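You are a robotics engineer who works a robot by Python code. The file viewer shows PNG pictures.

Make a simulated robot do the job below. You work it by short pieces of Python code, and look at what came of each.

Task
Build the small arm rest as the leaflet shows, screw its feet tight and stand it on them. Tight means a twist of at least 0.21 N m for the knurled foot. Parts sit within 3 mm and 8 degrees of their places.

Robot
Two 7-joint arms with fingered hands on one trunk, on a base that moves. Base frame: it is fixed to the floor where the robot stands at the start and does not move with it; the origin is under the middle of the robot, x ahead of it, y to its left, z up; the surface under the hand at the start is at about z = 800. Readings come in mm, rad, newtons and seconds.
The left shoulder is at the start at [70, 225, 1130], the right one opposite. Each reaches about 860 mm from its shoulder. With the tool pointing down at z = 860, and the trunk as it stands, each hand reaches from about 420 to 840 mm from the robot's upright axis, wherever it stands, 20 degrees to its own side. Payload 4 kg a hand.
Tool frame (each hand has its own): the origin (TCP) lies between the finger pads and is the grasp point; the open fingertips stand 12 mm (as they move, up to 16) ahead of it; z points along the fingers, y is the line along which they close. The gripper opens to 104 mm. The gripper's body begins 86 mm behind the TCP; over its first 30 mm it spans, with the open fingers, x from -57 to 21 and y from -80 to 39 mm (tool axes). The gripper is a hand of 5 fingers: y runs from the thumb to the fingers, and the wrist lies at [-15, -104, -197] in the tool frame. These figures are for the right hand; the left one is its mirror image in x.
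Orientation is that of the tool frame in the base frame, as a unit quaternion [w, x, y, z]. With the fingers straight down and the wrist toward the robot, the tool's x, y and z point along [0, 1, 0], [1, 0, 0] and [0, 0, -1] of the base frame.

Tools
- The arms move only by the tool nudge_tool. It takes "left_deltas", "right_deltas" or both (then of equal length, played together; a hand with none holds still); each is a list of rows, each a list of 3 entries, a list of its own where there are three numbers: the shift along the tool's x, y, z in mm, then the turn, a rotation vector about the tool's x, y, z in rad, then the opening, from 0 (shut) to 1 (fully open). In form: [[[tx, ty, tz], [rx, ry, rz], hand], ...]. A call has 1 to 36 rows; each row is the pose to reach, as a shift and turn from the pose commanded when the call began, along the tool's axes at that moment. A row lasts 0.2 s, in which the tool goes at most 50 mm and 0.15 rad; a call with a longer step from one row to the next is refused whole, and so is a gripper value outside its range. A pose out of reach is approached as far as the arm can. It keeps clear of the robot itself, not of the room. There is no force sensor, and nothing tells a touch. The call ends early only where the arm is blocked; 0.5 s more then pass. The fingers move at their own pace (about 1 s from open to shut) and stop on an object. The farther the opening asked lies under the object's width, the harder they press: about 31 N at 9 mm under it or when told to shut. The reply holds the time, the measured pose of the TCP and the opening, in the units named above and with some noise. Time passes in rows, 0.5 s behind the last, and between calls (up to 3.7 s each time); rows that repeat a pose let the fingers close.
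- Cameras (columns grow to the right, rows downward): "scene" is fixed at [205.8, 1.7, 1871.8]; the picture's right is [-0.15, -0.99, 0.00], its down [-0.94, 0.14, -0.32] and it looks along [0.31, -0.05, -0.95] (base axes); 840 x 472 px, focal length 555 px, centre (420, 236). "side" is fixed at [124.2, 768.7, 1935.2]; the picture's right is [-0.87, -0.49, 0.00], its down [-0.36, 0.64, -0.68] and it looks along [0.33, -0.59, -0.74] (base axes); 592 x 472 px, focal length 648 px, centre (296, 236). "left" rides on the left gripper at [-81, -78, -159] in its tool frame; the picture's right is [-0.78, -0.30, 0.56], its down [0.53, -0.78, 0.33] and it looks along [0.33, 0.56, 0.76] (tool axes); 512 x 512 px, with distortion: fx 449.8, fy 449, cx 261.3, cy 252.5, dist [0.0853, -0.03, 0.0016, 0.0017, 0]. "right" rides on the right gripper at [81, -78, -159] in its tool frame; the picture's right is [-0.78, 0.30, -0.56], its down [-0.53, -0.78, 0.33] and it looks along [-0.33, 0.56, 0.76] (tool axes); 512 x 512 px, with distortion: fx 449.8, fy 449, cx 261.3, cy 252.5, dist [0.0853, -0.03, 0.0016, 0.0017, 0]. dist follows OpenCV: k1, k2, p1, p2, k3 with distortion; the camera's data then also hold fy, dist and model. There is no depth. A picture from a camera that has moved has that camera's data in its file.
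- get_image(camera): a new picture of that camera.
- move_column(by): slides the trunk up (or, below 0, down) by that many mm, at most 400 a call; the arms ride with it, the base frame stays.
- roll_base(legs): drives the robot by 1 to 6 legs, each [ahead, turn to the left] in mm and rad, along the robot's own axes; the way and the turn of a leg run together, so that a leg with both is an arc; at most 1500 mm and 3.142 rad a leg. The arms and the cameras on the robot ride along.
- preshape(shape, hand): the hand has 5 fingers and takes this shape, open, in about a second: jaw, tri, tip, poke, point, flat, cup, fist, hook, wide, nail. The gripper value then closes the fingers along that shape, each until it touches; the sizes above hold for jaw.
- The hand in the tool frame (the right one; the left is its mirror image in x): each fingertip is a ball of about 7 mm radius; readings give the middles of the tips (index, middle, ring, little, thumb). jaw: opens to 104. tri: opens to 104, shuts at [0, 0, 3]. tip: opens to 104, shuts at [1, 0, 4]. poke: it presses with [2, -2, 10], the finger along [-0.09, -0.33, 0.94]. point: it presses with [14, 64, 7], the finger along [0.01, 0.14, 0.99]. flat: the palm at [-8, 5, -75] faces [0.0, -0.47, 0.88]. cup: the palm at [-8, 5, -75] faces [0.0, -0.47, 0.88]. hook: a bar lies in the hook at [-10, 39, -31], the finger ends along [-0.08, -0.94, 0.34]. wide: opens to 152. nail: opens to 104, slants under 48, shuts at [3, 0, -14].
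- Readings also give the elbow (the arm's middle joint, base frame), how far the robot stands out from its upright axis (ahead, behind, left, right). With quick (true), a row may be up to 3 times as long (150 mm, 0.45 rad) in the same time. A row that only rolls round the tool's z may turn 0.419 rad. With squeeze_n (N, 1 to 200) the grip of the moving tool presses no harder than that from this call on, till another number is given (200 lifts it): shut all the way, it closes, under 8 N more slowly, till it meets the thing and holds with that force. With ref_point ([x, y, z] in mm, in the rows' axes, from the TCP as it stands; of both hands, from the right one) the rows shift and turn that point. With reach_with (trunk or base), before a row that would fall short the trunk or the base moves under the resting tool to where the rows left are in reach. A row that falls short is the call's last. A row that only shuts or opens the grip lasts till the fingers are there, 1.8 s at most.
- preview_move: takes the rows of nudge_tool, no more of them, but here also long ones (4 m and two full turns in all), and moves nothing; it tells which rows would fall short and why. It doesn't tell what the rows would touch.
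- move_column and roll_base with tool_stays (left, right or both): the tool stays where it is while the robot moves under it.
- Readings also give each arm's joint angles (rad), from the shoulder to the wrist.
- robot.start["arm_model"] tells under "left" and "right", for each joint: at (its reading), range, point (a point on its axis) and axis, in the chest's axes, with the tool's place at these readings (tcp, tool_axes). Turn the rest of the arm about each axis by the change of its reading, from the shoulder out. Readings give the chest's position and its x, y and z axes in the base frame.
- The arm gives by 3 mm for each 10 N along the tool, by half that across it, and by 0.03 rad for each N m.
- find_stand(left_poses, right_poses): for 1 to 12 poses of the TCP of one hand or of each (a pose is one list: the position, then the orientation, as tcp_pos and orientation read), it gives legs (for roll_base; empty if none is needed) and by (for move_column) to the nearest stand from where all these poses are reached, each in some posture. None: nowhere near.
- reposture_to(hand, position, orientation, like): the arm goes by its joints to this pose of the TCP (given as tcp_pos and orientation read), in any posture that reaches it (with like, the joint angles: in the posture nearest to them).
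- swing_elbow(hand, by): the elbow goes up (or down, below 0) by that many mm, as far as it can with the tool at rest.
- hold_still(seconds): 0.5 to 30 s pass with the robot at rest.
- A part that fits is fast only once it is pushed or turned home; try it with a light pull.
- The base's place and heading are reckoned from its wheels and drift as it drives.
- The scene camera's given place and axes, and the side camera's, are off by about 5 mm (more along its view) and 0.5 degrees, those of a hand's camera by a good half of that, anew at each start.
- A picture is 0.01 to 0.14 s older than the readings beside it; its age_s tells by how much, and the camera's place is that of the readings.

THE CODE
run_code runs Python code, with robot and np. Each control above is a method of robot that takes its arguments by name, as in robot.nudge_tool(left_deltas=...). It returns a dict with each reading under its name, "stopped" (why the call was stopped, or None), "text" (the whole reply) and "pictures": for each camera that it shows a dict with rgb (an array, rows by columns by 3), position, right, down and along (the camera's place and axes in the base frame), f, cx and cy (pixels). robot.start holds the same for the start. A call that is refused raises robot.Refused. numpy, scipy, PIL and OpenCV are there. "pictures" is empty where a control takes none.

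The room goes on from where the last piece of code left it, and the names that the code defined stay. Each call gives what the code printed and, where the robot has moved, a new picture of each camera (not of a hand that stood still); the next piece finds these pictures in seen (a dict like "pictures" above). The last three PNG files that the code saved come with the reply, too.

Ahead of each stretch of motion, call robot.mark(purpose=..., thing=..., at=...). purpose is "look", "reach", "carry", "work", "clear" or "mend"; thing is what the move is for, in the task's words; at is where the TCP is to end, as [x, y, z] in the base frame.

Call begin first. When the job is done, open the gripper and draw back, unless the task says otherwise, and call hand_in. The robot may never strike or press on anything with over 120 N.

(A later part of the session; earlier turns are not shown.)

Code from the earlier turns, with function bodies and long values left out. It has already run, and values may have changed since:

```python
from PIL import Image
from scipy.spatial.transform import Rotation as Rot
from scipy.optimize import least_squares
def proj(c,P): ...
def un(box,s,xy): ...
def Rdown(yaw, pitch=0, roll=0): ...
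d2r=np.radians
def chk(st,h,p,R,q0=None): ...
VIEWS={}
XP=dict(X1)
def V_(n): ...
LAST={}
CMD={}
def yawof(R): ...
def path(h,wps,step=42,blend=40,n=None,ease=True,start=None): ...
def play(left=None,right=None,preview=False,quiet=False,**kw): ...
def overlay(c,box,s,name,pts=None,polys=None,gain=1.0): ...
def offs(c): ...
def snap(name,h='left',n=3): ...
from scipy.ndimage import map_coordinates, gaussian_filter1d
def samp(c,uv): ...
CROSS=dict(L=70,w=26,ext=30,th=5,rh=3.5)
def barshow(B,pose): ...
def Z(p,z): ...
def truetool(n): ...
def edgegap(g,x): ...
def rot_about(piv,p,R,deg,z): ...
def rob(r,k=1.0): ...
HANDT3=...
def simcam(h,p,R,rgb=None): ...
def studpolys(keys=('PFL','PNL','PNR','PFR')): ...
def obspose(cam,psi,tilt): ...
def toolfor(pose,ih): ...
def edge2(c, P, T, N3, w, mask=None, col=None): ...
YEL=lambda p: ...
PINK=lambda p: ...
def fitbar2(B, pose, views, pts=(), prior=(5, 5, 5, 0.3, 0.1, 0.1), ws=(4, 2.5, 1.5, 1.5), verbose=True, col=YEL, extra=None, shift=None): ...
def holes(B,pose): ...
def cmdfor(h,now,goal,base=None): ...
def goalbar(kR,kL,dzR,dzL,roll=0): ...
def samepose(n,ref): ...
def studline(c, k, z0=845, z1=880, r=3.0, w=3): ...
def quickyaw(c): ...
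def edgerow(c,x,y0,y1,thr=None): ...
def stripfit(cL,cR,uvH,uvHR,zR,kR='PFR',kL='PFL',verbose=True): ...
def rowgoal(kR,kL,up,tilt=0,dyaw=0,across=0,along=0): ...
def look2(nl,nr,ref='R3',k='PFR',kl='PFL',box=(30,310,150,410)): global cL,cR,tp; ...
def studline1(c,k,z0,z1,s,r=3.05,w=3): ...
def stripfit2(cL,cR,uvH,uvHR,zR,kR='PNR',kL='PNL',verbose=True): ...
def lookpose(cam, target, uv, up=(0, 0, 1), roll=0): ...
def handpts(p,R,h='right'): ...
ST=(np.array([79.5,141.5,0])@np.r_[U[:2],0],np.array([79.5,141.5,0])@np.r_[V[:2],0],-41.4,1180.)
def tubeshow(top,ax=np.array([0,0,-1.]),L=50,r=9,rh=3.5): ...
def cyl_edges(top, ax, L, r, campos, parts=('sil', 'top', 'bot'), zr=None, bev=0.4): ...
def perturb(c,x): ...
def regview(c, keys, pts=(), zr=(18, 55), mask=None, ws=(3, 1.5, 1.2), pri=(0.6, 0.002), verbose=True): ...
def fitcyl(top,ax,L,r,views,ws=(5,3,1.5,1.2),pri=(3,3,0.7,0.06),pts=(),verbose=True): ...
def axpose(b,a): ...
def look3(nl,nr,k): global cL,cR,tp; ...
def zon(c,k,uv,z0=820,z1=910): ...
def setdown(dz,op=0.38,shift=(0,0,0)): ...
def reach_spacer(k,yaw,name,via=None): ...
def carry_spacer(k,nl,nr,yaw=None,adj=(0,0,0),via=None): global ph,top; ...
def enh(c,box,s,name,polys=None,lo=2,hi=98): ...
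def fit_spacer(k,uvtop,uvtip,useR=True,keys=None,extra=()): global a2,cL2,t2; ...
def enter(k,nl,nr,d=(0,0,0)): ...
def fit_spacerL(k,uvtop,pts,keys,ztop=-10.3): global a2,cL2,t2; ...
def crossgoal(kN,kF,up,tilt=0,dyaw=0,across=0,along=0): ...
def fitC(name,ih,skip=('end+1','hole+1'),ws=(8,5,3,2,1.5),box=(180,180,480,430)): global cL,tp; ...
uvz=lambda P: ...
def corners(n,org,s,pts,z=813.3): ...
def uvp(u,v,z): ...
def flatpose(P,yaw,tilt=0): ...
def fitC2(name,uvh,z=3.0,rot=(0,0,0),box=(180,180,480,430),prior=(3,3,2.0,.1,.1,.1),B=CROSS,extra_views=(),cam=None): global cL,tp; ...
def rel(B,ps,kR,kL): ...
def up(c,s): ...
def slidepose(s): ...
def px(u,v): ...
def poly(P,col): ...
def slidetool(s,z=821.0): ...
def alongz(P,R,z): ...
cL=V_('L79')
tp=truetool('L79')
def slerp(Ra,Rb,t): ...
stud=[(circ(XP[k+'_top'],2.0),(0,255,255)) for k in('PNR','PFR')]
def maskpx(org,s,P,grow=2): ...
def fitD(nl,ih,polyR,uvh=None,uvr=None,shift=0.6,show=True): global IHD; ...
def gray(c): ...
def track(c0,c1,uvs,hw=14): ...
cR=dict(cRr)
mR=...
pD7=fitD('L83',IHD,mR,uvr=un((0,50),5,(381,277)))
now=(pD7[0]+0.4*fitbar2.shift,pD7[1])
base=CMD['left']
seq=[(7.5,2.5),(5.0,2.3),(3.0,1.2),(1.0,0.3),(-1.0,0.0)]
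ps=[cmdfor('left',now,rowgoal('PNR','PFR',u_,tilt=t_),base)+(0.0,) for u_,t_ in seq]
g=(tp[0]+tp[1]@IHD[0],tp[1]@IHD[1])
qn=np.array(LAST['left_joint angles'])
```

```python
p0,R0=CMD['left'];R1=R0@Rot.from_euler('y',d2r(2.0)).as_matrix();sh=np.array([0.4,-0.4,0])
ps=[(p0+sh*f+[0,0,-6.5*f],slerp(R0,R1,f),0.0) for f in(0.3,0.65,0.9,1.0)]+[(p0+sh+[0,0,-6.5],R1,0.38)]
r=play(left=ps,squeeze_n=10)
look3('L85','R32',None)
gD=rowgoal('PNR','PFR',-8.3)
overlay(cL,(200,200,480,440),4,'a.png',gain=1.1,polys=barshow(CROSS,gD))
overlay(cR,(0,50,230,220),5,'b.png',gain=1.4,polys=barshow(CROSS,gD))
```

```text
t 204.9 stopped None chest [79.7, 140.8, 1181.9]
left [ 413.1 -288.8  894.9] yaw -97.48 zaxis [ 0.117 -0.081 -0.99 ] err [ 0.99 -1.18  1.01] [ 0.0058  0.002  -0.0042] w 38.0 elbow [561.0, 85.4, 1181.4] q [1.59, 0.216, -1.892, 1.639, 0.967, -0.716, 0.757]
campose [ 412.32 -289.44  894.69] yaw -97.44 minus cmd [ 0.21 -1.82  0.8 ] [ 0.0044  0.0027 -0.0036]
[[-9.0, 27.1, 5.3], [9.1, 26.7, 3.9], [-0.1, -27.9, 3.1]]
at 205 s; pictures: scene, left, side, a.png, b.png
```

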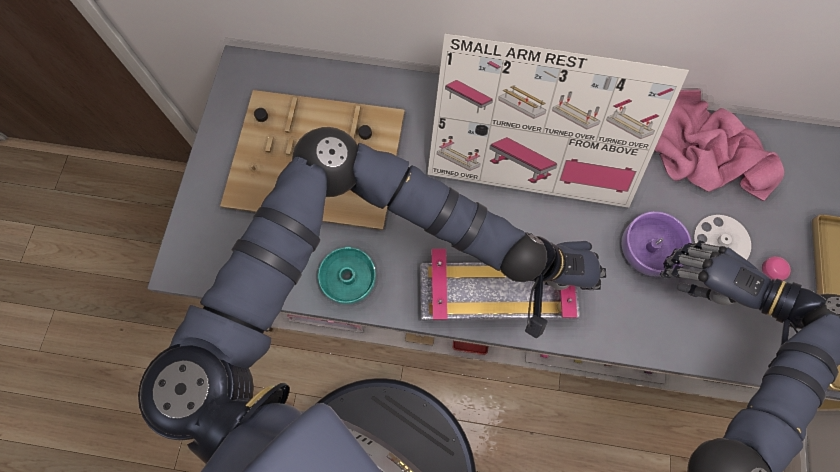

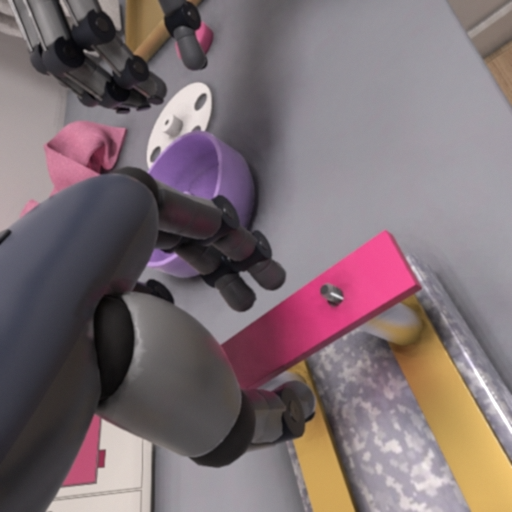

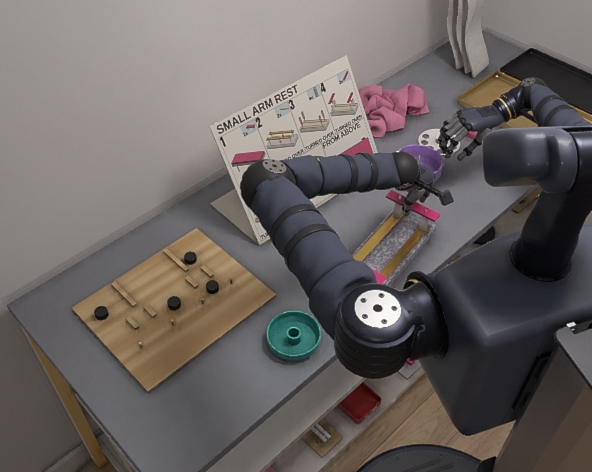

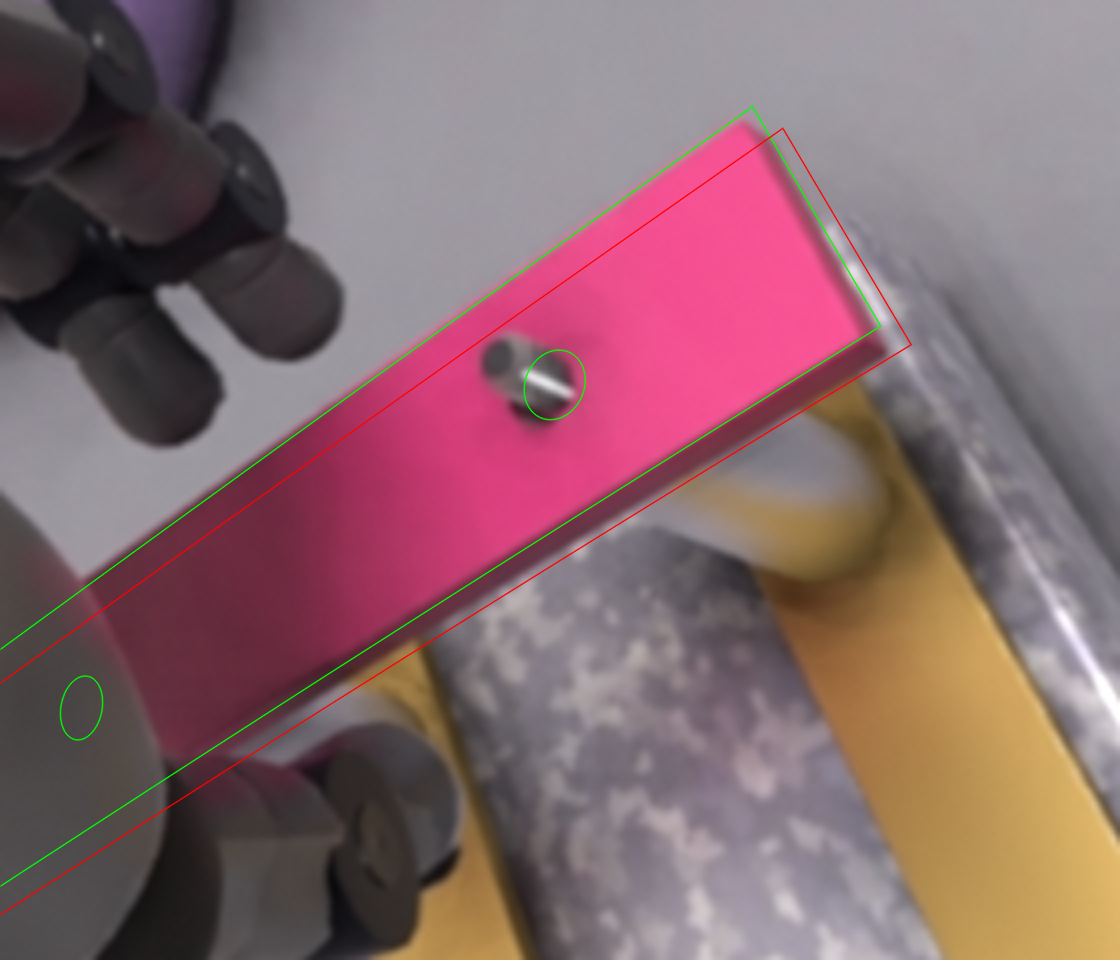

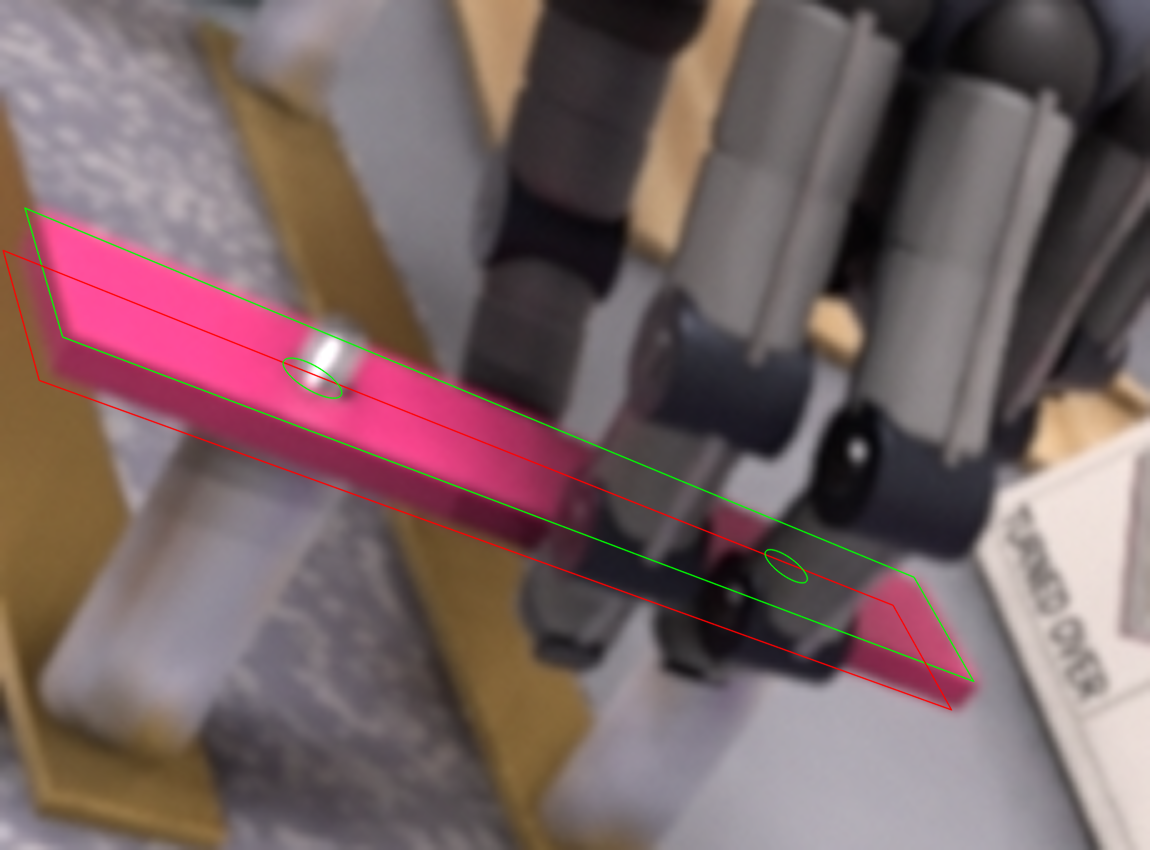

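```python
FT={'F1':np.array([877.6,262.0,823]),'F2':np.array([759.5,165.8,823]),'F3':np.array([714.5,89.2,823]),'F4':np.array([804.8,45.1,823])}
DN=np.array([0,0,-1.])
ims=[]
for n in ['L76','L77']:
    c=V_(n);u=proj(c,FT['F4'])[0].astype(int);y0=min(u[1]-60,392)
    ims.append(overlay(c,(u[0]-60,y0,u[0]+60,y0+120),6,None,polys=tubeshow(FT['F4'],DN,16,14,3),gain=2.0))
Image.fromarray(np.hstack(ims)).save('a.png')
c=V_('R29');print([(k,proj(c,FT[k])[0]) for k in FT])
best=[]
for n,c in VIEWS.items():
    if n[0]!='L':continue
    c=V_(n)
    for k in FT:
        d=FT[k]-c['position']
        if d@c['along']>50:
            u=proj(c,FT[k])[0]
            if 25<u[0]<487 and 25<u[1]<487 and (u[0]>320 or u[1]<160) : best.append((k,n,round(np.linalg.norm(d)),round(np.degrees(np.arcsin(-d[2]/np.linalg.norm(d)))),u.round().tolist()))
for b in sorted(best): print(b)
```

```text
[('F1', array([184.73,  64.52])), ('F2', array([161.66,  66.97])), ('F3', array([161.11,  82.06])), ('F4', array([211.22, 116.55]))]
('F1', 'L13', 415, 22, [71.0, 114.0])
('F1', 'L14', 414, 22, [65.0, 108.0])
('F1', 'L15', 411, 21, [66.0, 111.0])
('F1', 'L16', 435, 21, [58.0, 118.0])
('F1', 'L17', 435, 20, [65.0, 75.0])
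('F1', 'L18', 433, 20, [61.0, 79.0])
('F1', 'L20', 412, 19, [81.0, 31.0])
('F2', 'L11', 227, 37, [204.0, 157.0])
('F2', 'L12', 268, 39, [336.0, 39.0])
('F2', 'L13', 299, 32, [208.0, 77.0])
('F2', 'L14', 297, 31, [203.0, 70.0])
('F2', 'L15', 294, 30, [204.0, 72.0])
('F2', 'L16', 307, 31, [175.0, 113.0])
('F2', 'L17', 304, 29, [180.0, 77.0])
('F2', 'L18', 302, 29, [176.0, 78.0])
('F2', 'L19', 283, 34, [268.0, 48.0])
('F2', 'L4', 227, 37, [208.0, 156.0])
('F2', 'L5', 226, 37, [209.0, 156.0])
('F2', 'L6', 227, 37, [207.0, 155.0])
('F2', 'L61', 218, 57, [480.0, 142.0])
('F2', 'L67', 179, 67, [414.0, 486.0])
('F2', 'L8', 234, 36, [204.0, 152.0])
('F3', 'L10', 259, 53, [407.0, 159.0])
('F3', 'L10b', 258, 53, [407.0, 159.0])
('F3', 'L11', 201, 43, [377.0, 58.0])
('F3', 'L16', 263, 37, [297.0, 56.0])
('F3', 'L2', 278, 57, [414.0, 186.0])
('F3', 'L3', 206, 44, [356.0, 90.0])
('F3', 'L4', 200, 43, [382.0, 58.0])
('F3', 'L5', 199, 43, [384.0, 58.0])
('F3', 'L51', 214, 58, [335.0, 264.0])
('F3', 'L6', 200, 43, [381.0, 57.0])
('F3', 'L7', 213, 46, [395.0, 85.0])
('F3', 'L8', 206, 42, [371.0, 56.0])
('F3', 'L9', 223, 47, [389.0, 93.0])
('F4', 'L10', 329, 39, [362.0, 42.0])
('F4', 'L10b', 329, 39, [362.0, 41.0])
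('F4', 'L2', 342, 43, [368.0, 70.0])
('F4', 'L29', 342, 28, [123.0, 141.0])
('F4', 'L31', 338, 26, [89.0, 150.0])
('F4', 'L51', 279, 41, [249.0, 147.0])
('F4', 'L55', 281, 40, [382.0, 27.0])
('F4', 'L64', 560, 22, [57.0, 144.0])
('F4', 'L76', 196, 70, [383.0, 449.0])
('F4', 'L77', 170, 66, [352.0, 442.0])
at 205 s; pictures: a.png
```

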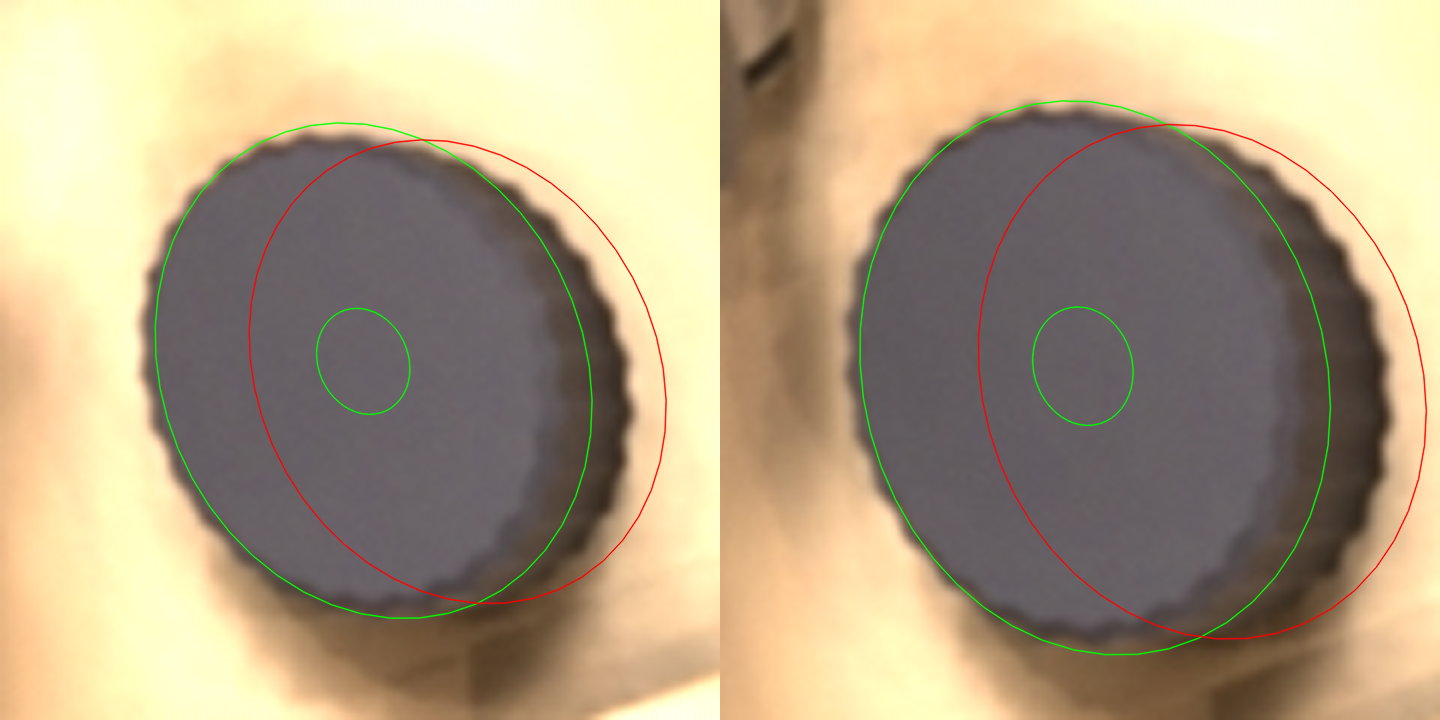

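```python
ims=[]
for k,n in [('F3','L51'),('F3','L5'),('F3','L16'),('F2','L18'),('F2','L61'),('F1','L16')]:
    c=V_(n);u=proj(c,FT[k])[0].astype(int);x0=int(np.clip(u[0]-45,0,412));y0=int(np.clip(u[1]-45,0,412))
    ims.append(overlay(c,(x0,y0,x0+100,y0+100),5,None,polys=tubeshow(FT[k],DN,16,13.5,3),gain=1.6))
Image.fromarray(np.vstack([np.hstack(ims[:3]),np.hstack(ims[3:])])).save('a.png')
c=V_('L80');overlay(c,(200,0,330,130),8,'b.png')
```

```text
at 205 s; pictures: a.png, b.png
```

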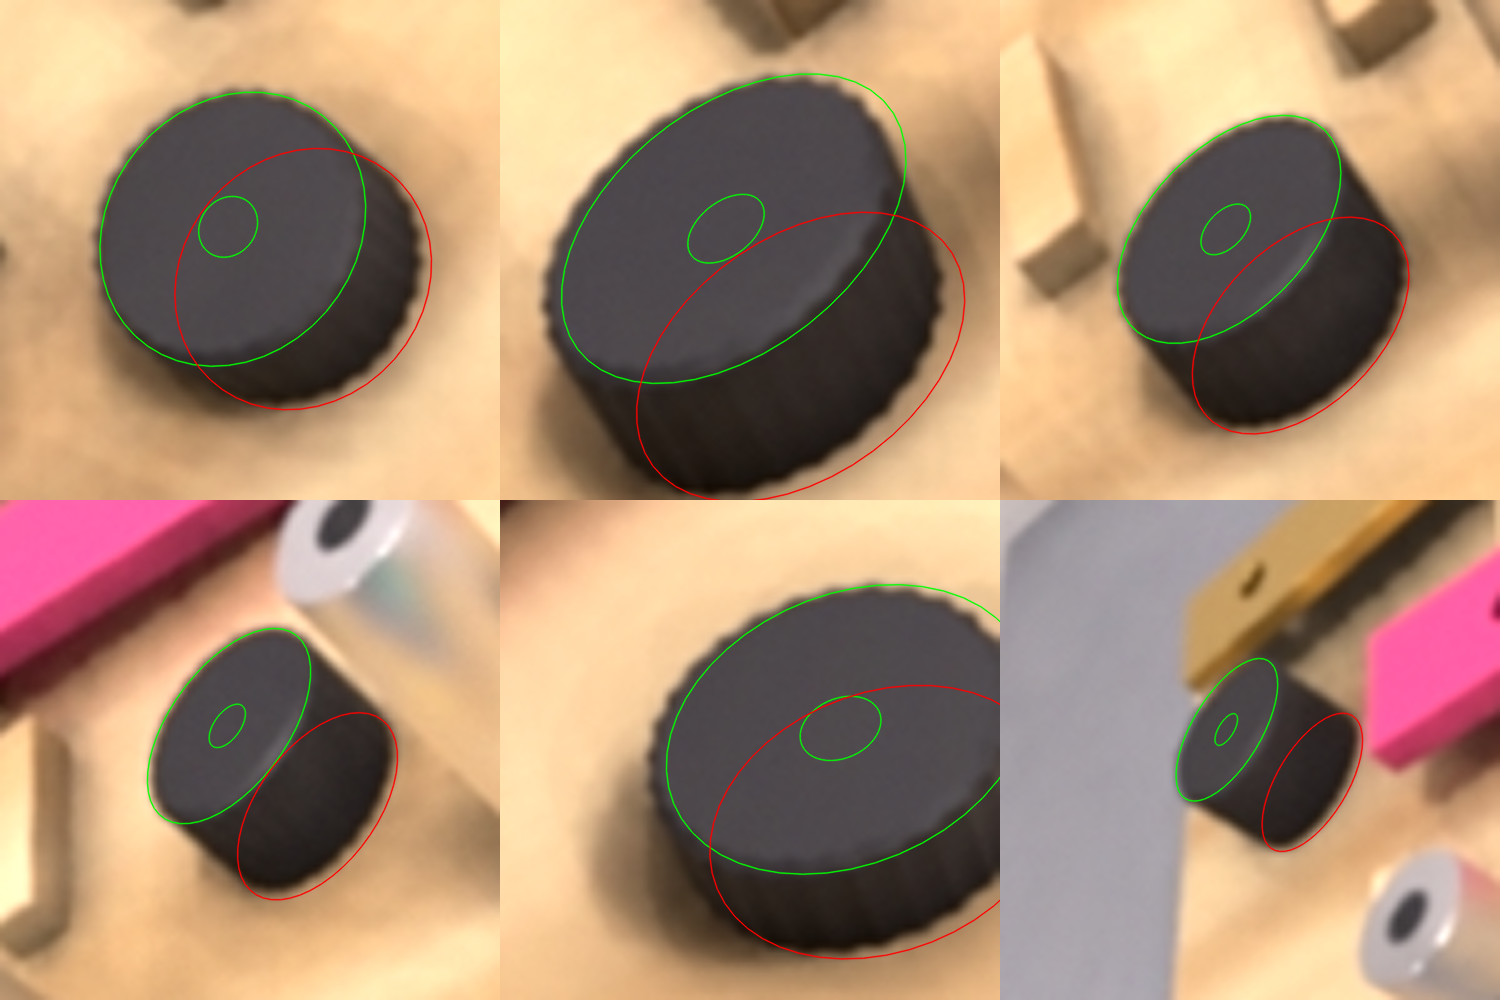

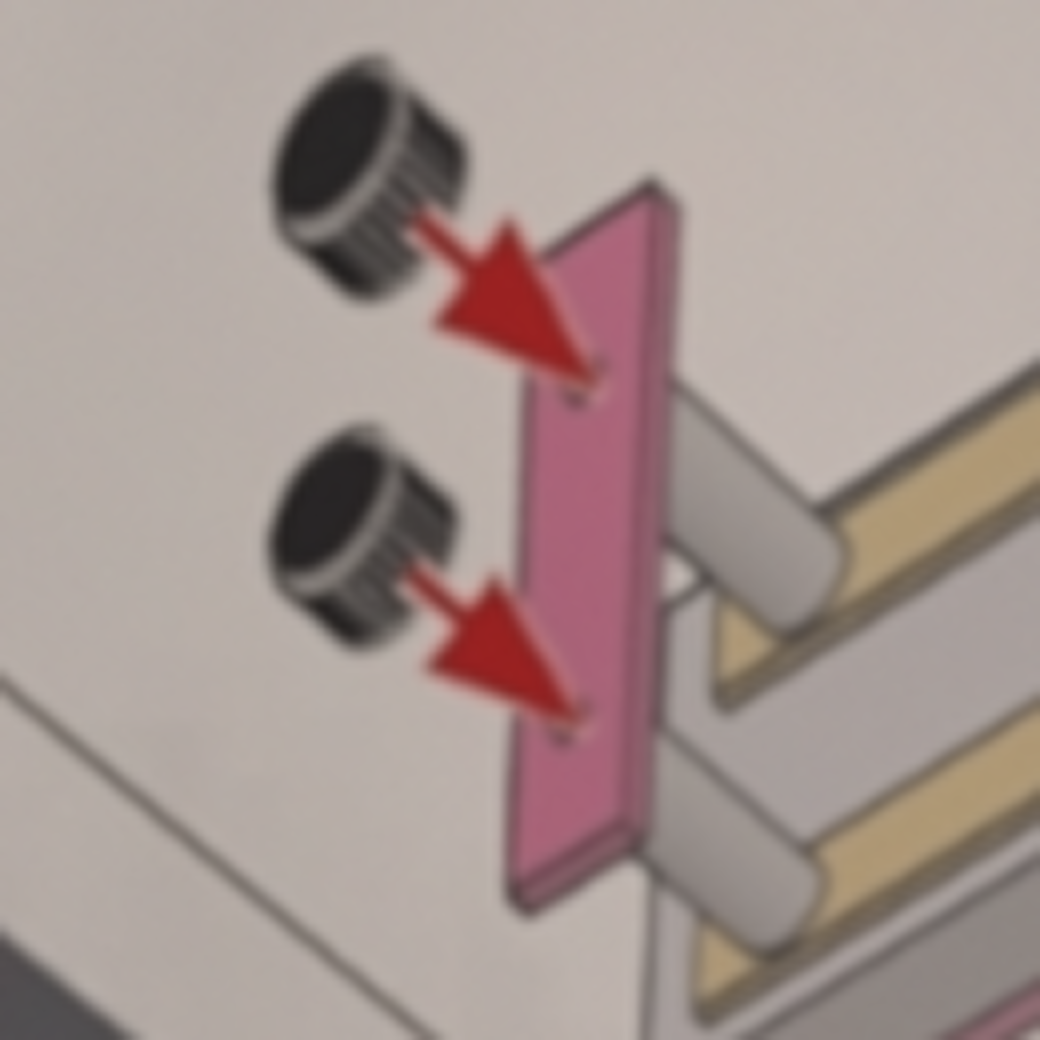

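```python
from scipy.spatial import ConvexHull
FOOT=dict(r=13.0,L=16.0,c=1.0)
def fr_(a):
    a=a/np.linalg.norm(a);u=np.cross(a,[0,1,0]);u/=np.linalg.norm(u);return np.c_[u,np.cross(a,u),a]
TT=np.linspace(0,2*np.pi,120,endpoint=False)
def footpts(r,L,c):
    return np.vstack([np.c_[rr*np.cos(TT),rr*np.sin(TT),0*TT+z] for rr,z in[(r-c,0),(r,c),(r,L-c),(r-c,L)]])
def foothull(cam,top,ax,F):
    u=proj(cam,footpts(**F)@fr_(ax).T+top);return u[ConvexHull(u).vertices]
def resample(H,ds):
    H=np.vstack([H,H[:1]]);s=np.r_[0,np.cumsum(np.linalg.norm(np.diff(H,axis=0),axis=1))];t=np.arange(0,s[-1],ds)
    f=lambda t:np.c_[np.interp(t%s[-1],s,H[:,0]),np.interp(t%s[-1],s,H[:,1])]
    P=f(t);T=f(t+1)-f(t-1);T/=np.linalg.norm(T,axis=1)[:,None];N=np.c_[T[:,1],-T[:,0]]
    if ((P-P.mean(0))*N).sum()<0:N=-N
    return P,N
def darkedge(c,P,N,w,mask=None,ming=6):
    H,W=c['rgb'].shape[:2];ok=(P[:,0]>3)&(P[:,0]<W-3)&(P[:,1]>3)&(P[:,1]<H-3)
    if mask is not None: ok&=mask(P)
    s=np.arange(-w-1,w+1.01,0.125);T=np.c_[-N[:,1],N[:,0]]
    pr=np.mean([samp(c,P[:,None,:]+s[None,:,None]*N[:,None,:]+k*T[:,None,:]) for k in(-1,0,1)],0).max(2)
    m=gaussian_filter1d(pr,3,axis=1,order=1,mode='nearest')/0.125;m[:,:8]=0;m[:,-8:]=0;i=m.argmax(1);ok&=(m.max(1)>ming)&(i>8)&(i<len(s)-9)
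    return (P+s[i][:,None]*N)[ok],N[ok]
def fitfoot(top,ax,views,free=False,pri=(4,4,0.5,0.001),ws=(6,3,2,1.5),shift=0,verbose=True,F=None):
    # views: (cam,mask,sigma); support-function residuals of the outline
    F=dict(FOOT if F is None else F);nv=len(views)-1 if shift else 0;x=np.zeros(7+3*nv);pr=np.r_[pri,pri[3],[1,1] if free else [1e-3,1e-3],[shift or 1]*3*nv]
    def P(x,k):
        a=ax+np.r_[x[3:5],0];return top+x[:3]+(x[4+3*k:7+3*k] if k and nv else 0),a/np.linalg.norm(a),dict(r=F['r']+x[5],L=F['L']+x[6],c=F['c'])
    for w in ws:
        M=[]
        for k,(c,mask,sg) in enumerate(views):
            Q,N=resample(foothull(c,*P(x,k)),2.5);M.append(darkedge(c,Q,N,w,mask))
        def es(x):
            o=[]
            for k,(c,mask,sg) in enumerate(views):
                t,a,f=P(x,k);u=proj(c,footpts(**f)@fr_(a).T+t);uv,N=M[k];o.append((uv*N).sum(1)-(N@u.T).max(1))
            return o
        def res(x): return np.concatenate([rob(e/v[2],max(1,w/2))*min(1,np.sqrt(25/max(len(e),1))) for e,v in zip(es(x),views)]+[x/pr])
        s=least_squares(res,x,x_scale=np.r_[1,1,1,.02,.02,1,1,[1]*3*nv],diff_step=None);x=s.x
    t,a,f=P(x,0);sd_=np.sqrt(np.diag(np.linalg.inv(s.jac.T@s.jac)))
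    if verbose: print(' foot',t,'axis',a.round(3),f if free else '',[(len(e),round(float(np.median(e)),2),round(float(np.std(e)),2)) for e in es(x) if len(e)],'sd',sd_[:5].round(3),'shift',x[7:].round(2))
    fitfoot.shift=x[7:];fitfoot.F=f
    return t,a
def footshow(top,ax=DN,F=None):
    F=F or FOOT;Q=footpts(**F)@fr_(ax).T+top;return [np.vstack([Q[120:240],Q[120:121]]),(np.vstack([Q[240:360],Q[240:241]]),(255,0,0))]
for k,ns in [('F3',['L51','L16','L10','L9','L5','L2']),('F2',['L61','L18','L16','L13','L12']),('F4',['L76','L77','L51','L10']),('F1',['L16','L13','L18'])]:
    t,a=fitfoot(FT[k],DN,[(V_(n),None,0.3) for n in ns],free=True,pri=(4,4,2,0.001),shift=0.5);print(k,uvz(t))
```

```text
foot [715.75  89.24 822.67] axis [ 0. -0. -1.] {'r': np.float64(13.798243993057824), 'L': np.float64(16.169166355036687), 'c': 1.0} [(77, -0.13, 0.19), (73, 0.0, 0.14), (73, -0.0, 0.17), (88, 0.0, 0.21), (101, 0.11, 0.23), (68, -0.11, 0.16)] sd [0.41 0.09 0.67 0.   0.  ] shift [-0.27 -0.09 -0.   -0.01  0.16 -0.16 -0.21  0.14 -0.    0.36  0.69  0.78  0.07  0.12 -0.28]
F3 [295.  658.1 822.7]
 foot [761.45 166.19 822.5 ] axis [-0. -0. -1.] {'r': np.float64(13.740707948906316), 'L': np.float64(16.22073438201886), 'c': 1.0} [(72, 0.12, 0.24), (62, -0.02, 0.13), (59, 0.0, 0.1), (62, -0.0, 0.12), (75, 0.0, 0.15)] sd [0.2  0.12 0.33 0.   0.  ] shift [ 0.26 -0.2  -0.1   0.16 -0.22 -0.01  0.16 -0.08  0.03  0.   -0.31  0.11]
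F2 [382.  679.3 822.5]
 foot [806.37  44.31 822.97] axis [ 0.  0. -1.] {'r': np.float64(13.74412759827853), 'L': np.float64(16.132466488374057), 'c': 1.0} [(94, -0.0, 0.31), (104, 0.01, 0.37), (61, -0.01, 0.24), (62, 0.01, 0.13)] sd [0.17 0.13 0.56 0.   0.  ] shift [-0.37 -0.22  0.03  0.24  0.63 -0.13  0.22  0.84 -0.19]
F4 [278.6 757.9 823. ]
 foot [878.58 262.48 822.8 ] axis [-0. -0. -1.] {'r': np.float64(13.632617740628373), 'L': np.float64(15.905205099575955), 'c': 1.0} [(42, 0.0, 0.19), (46, -0.01, 0.16), (44, 0.0, 0.1)] sd [2.04 0.88 0.88 0.   0.  ] shift [ 0.02  0.12  0.01 -0.   -0.17 -0.12]
F1 [508.4 763.  822.8]
at 205 s; pictures: none, as the robot has not moved
```

```python
FOOT=dict(r=13.75,L=16.1,c=1.0)
FT={'F1':np.array([878.6,262.5,822.7]),'F2':np.array([761.4,166.2,822.7]),'F3':np.array([715.7,89.2,822.7]),'F4':np.array([806.3,44.3,822.7])}
RF=Rdown(d2r(-95));p0,R0=CMD['left']
wps=[(p0+[0,0,42],None,0.38),(np.array([545,-60,938.]),RF,0.38),(Z(FT['F3'],885)+[-25,-22,0],RF,0.38),(Z(FT['F3'],848),RF,0.38)]
ps=path('left',wps,step=46,blend=35);print([np.round(p[0]).tolist() for p in ps[:4]])
r=play(left=ps,preview=True)
if 'every row is in reach' in r['text']:
    robot.mark(purpose='reach',thing='knurled foot',at=Z(FT['F3'],822).tolist())
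    r=play(left=ps)
    c=snap('L86');offs(c);cL=V_('L86');tp=truetool('L86')
    t,a=fitfoot(FT['F3'],DN,[(cL,HANDT3,0.3)],pri=(4,4,0.3,0.001))
    overlay(cL,(180,180,480,480),3,'a.png',polys=footshow(t,a),gain=1.3)
```

```text
[[412.0, -288.0, 917.0], [429.0, -259.0, 936.0], [450.0, -222.0, 936.0], [472.0, -185.0, 937.0]]
14 rows: every row is in reach
left fingertips at the last pose, as now bent (base frame): [[705.0, 62.0, 843.0], [723.0, 61.0, 844.0], [742.0, 93.0, 905.0], [754.0, 93.0, 911.0], [719.0, 116.0, 845.0]]
t 208.1 stopped None chest [79.9, 140.6, 1184.9]
left [716.5  87.4 848.7] yaw -95.04 zaxis [-0.006 -0.002 -1.   ] err [ 0.8 -1.8  0.7] [-0.0017  0.0061 -0.0008] w 37.5 elbow [570.7, 417.8, 1168.3] q [1.48, 1.271, -1.888, 1.543, 2.152, -0.719, -1.021]
campose [716.39  87.06 848.51] yaw -95.05 minus cmd [ 0.69 -2.14  0.51] [-0.0027  0.0053 -0.0009]
 foot [715.09  88.22 822.86] axis [ 0.  0. -1.]  [(55, 0.12, 0.28)] sd [0.1  0.14 0.27 0.   0.  ] shift []
at 208 s; pictures: scene, left, side, a.png
```

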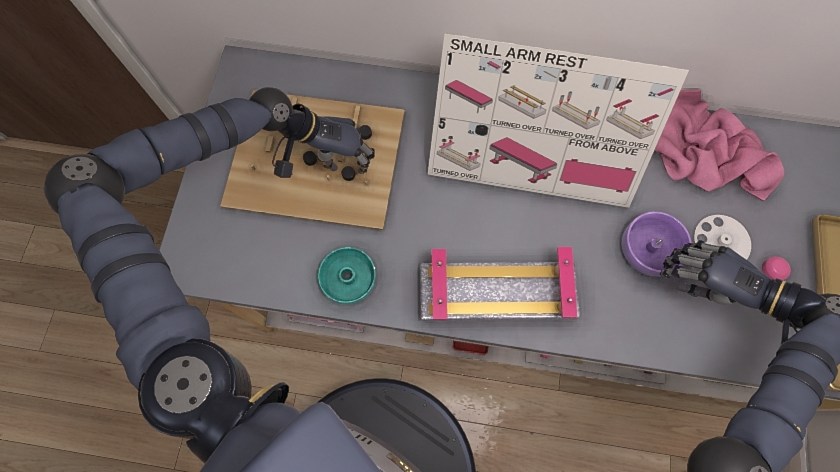

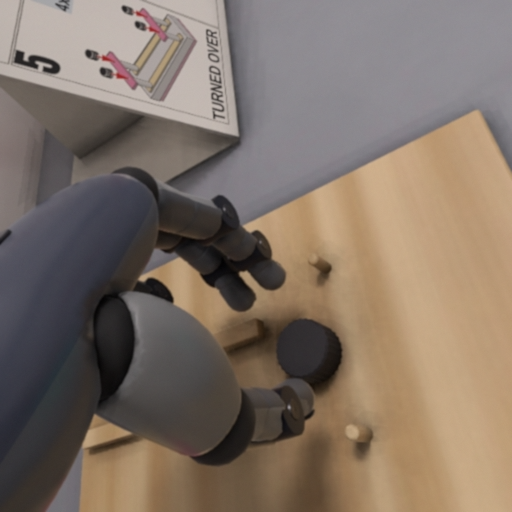

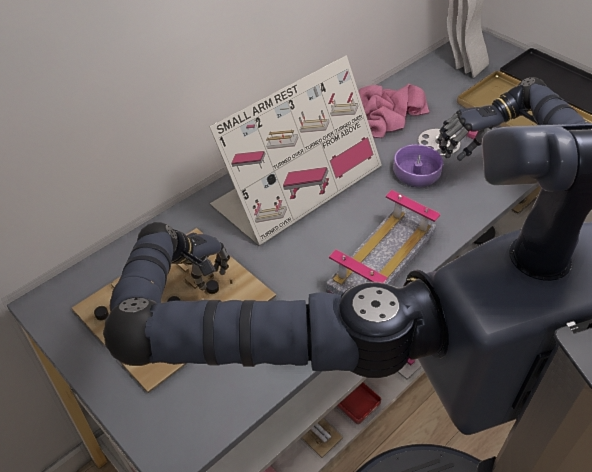

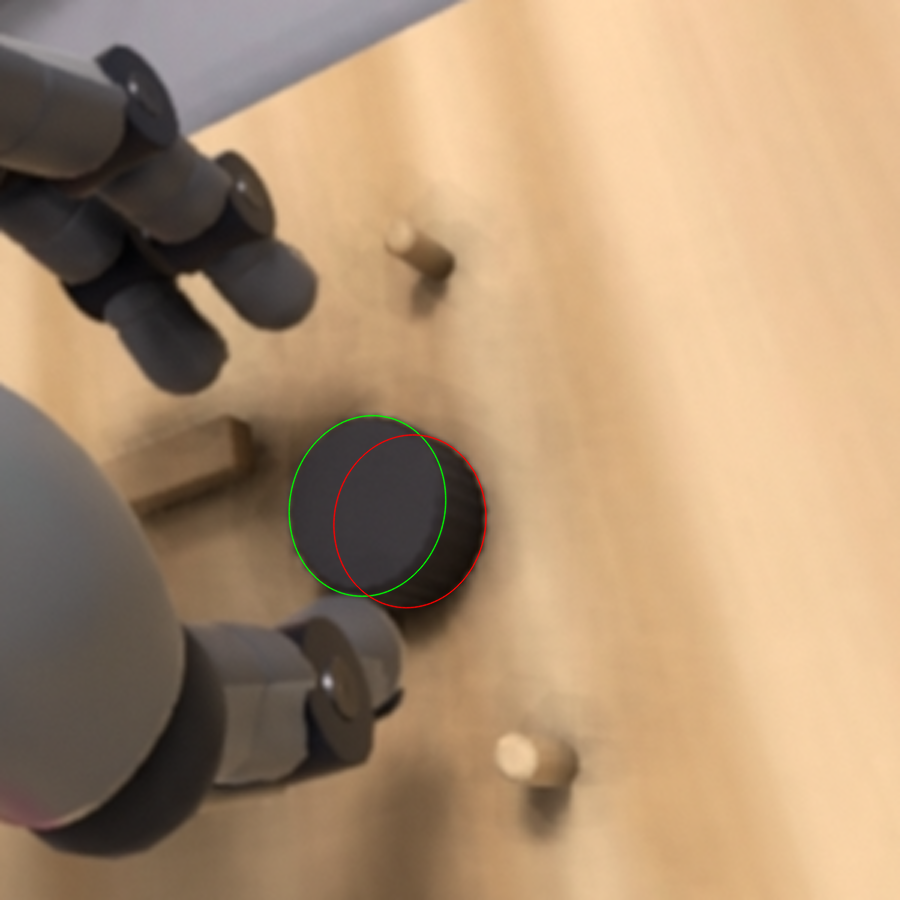

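```python
def footin(t,a,tp):
    p,R=tp;o=(R.T@(t-p),R.T@a);print('  foot in hand',o[0],'axis',o[1].round(3));return o
def grip_foot(t,R,z=822.0,op=0.38,sq=10):
    goal=(Z(t+0.5*R[:,1],z),R);pc,Rc=cmdfor('left',tp,goal);p0,R0=CMD['left'];Rc=R0;print('shift',pc-p0)
    ps=[(Z(pc,p0[2]+(pc[2]-p0[2])*f),Rc,op) for f in(0.45,0.85,1.0)]+[(pc,Rc,0.0)]
    return play(left=ps,squeeze_n=sq)
r=grip_foot(t,RF)
c=snap('L87');offs(c);cL=V_('L87');tp=truetool('L87');print(LAST['left_fingertips'])
overlay(cL,(180,230,380,430),5,'a.png',polys=footshow(t,a),gain=1.8);footin(t,a,tp)
```

```text
shift [ -1.34   0.66 -26.5 ]
t 210.4 stopped None chest [79.0, 141.4, 1183.2]
left [715.5  87.8 822.4] yaw -95.04 zaxis [-0.004 -0.002 -1.   ] err [ 1.14 -2.06  0.9 ] [-0.0018  0.0041 -0.0008] w 18.9 elbow [576.1, 412.8, 1163.0] q [1.461, 1.241, -1.946, 1.515, 2.206, -0.656, -1.086]
campose [714.38  87.63 822.22] yaw -95.10 minus cmd [ 0.02 -2.23  0.72] [-0.0012  0.0028 -0.0017]
[[-8.9, 15.1, 4.4], [9.0, 17.0, 4.3], [24.8, -6.8, -59.6], [34.5, -7.7, -65.6], [1.3, -18.9, 3.0]]
  foot in hand [ 0.66 -0.65 -0.65] axis [ 0. -0.  1.]
at 210 s; pictures: scene, left, side, a.png
```

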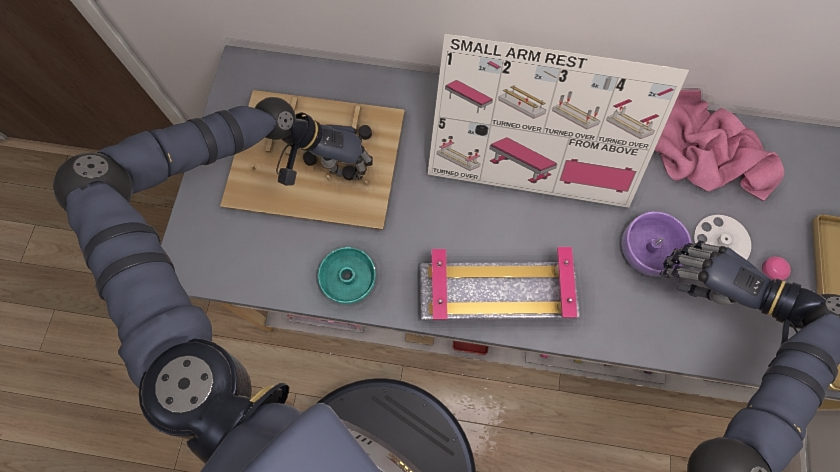

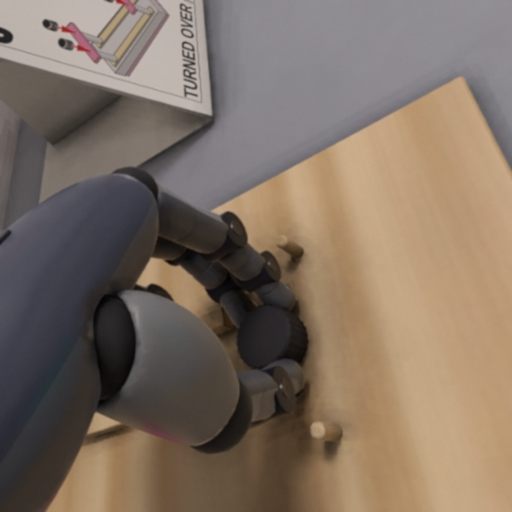

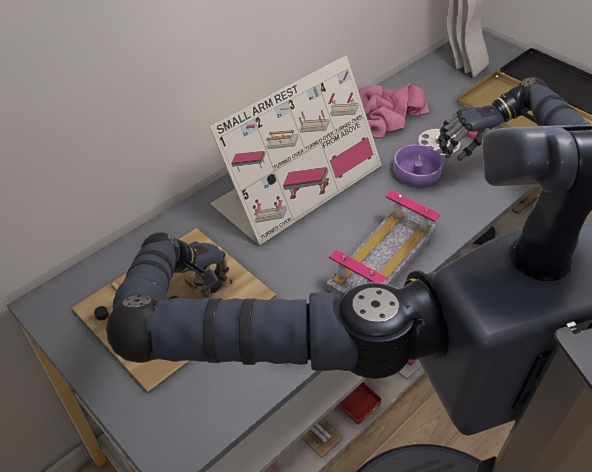

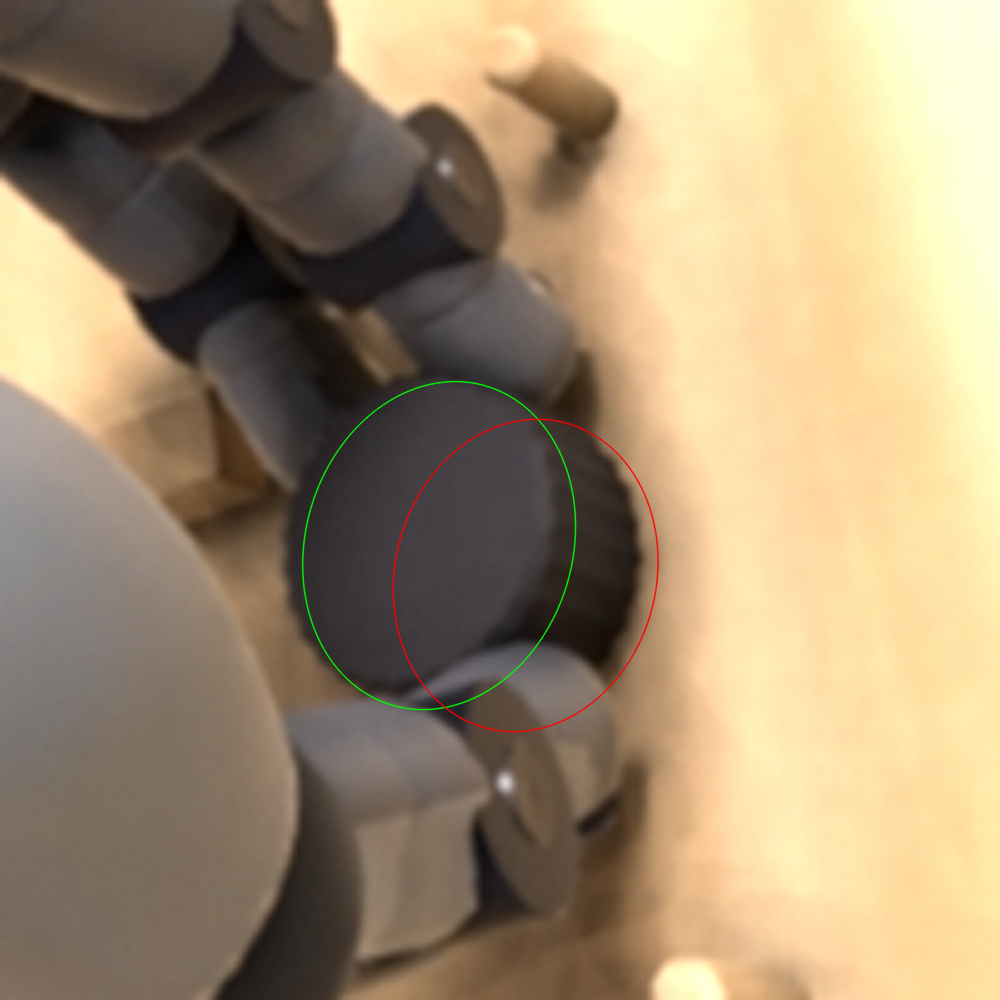

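```python
FM=maskpx((180,230),5,[[(0,0),(600,0),(600,400),(560,425),(500,385),(400,375),(290,490),(0,490)],[(0,380),(180,520),(280,690),(400,680),(520,630),(615,660),(640,1000),(0,1000)]],grow=2)
t2,a2=fitfoot(t,DN,[(cL,FM,0.3)],pri=(4,4,0.3,0.03));IHF=footin(t2,a2,tp)
def carry_foot(k,ih,yaw,up=8.0,via=None,step=42):
    R=Rdown(d2r(yaw));ph=XP[k+'_top']+[0,0,16.1+up]-R@ih[0];p0,R0=CMD['left']
    wps=[(p0+[0,0,40],None,0.0)]+[(np.array(v,float),slerp(R0,R,f),0.0) for v,f in via]+[(ph+[8,14,22],R,0.0),(ph,R,0.0)]
    return path('left',wps,step=step,blend=30),ph
ps,ph=carry_foot('PFR',IHF,-10,via=[((610,-30,935),0.25),((520,-180,950),0.65)])
r=play(left=ps,preview=True)
q=np.array(LAST['left_joint angles']);o=[]
for p,R,_ in ps:
    e,q,mg,el=chk(ST,'left',p,R,q);o.append((round(yawof(R)),round(float(mg.min()),2),int(np.argmin(mg))))
print(o)
if 'every row is in reach' in r['text']:
    robot.mark(purpose='carry',thing='knurled foot',at=(ph-[0,0,9]).tolist())
    r=play(left=ps,squeeze_n=10)
    look3('L88','R33',None)
    t3,a3=tp[0]+tp[1]@IHF[0],tp[1]@IHF[1]
    overlay(cL,(200,230,420,430),5,'a.png',polys=footshow(t3,a3)+stud,gain=1.6)
    overlay(cR,(80,70,260,220),6,'b.png',polys=footshow(t3,a3)+stud,gain=1.6)
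```

```text
foot [715.97  87.14 823.29] axis [ 0.02 -0.03 -1.  ]  [(33, 0.14, 0.23)] sd [0.22 0.25 0.25 0.02 0.03] shift []
  foot in hand [ 1.62  0.34 -1.07] axis [0.02 0.02 1.  ]
16 rows: every row is in reach
left fingertips at the last pose, as now bent (base frame): [[459.0, -306.0, 918.0], [464.0, -289.0, 918.0], [443.0, -269.0, 982.0], [444.0, -259.0, 988.0], [427.0, -290.0, 919.0]]
[(-95, 0.86, 4), (-92, 0.84, 3), (-87, 0.71, 3), (-82, 0.6, 3), (-77, 0.52, 3), (-71, 0.46, 3), (-64, 0.45, 3), (-57, 0.46, 3), (-50, 0.5, 3), (-43, 0.57, 3), (-36, 0.53, 5), (-29, 0.5, 5), (-22, 0.48, 5), (-15, 0.43, 1), (-10, 0.32, 1), (-10, 0.29, 1)]
t 214.1 stopped None chest [79.6, 141.4, 1180.4]
left [ 445.9 -294.6  921.6] yaw -10.23 zaxis [ 0.006  0.002 -1.   ] err [-0.01 -0.38 -0.72] [ 0.0023 -0.0059 -0.004 ] w 19.0 elbow [490.9, 10.7, 1168.4] q [1.543, -0.101, -1.738, 1.306, 0.99, -1.663, 1.976]
campose [ 445.6  -294.08  920.99] yaw -10.19 minus cmd [-0.31  0.14 -1.32] [ 0.0015 -0.0037 -0.0034]
[[-8.9, 15.1, 4.4], [8.2, 15.8, 4.1], [-0.4, -19.2, 2.9]]
at 214 s; pictures: scene, left, side, a.png, b.png
```

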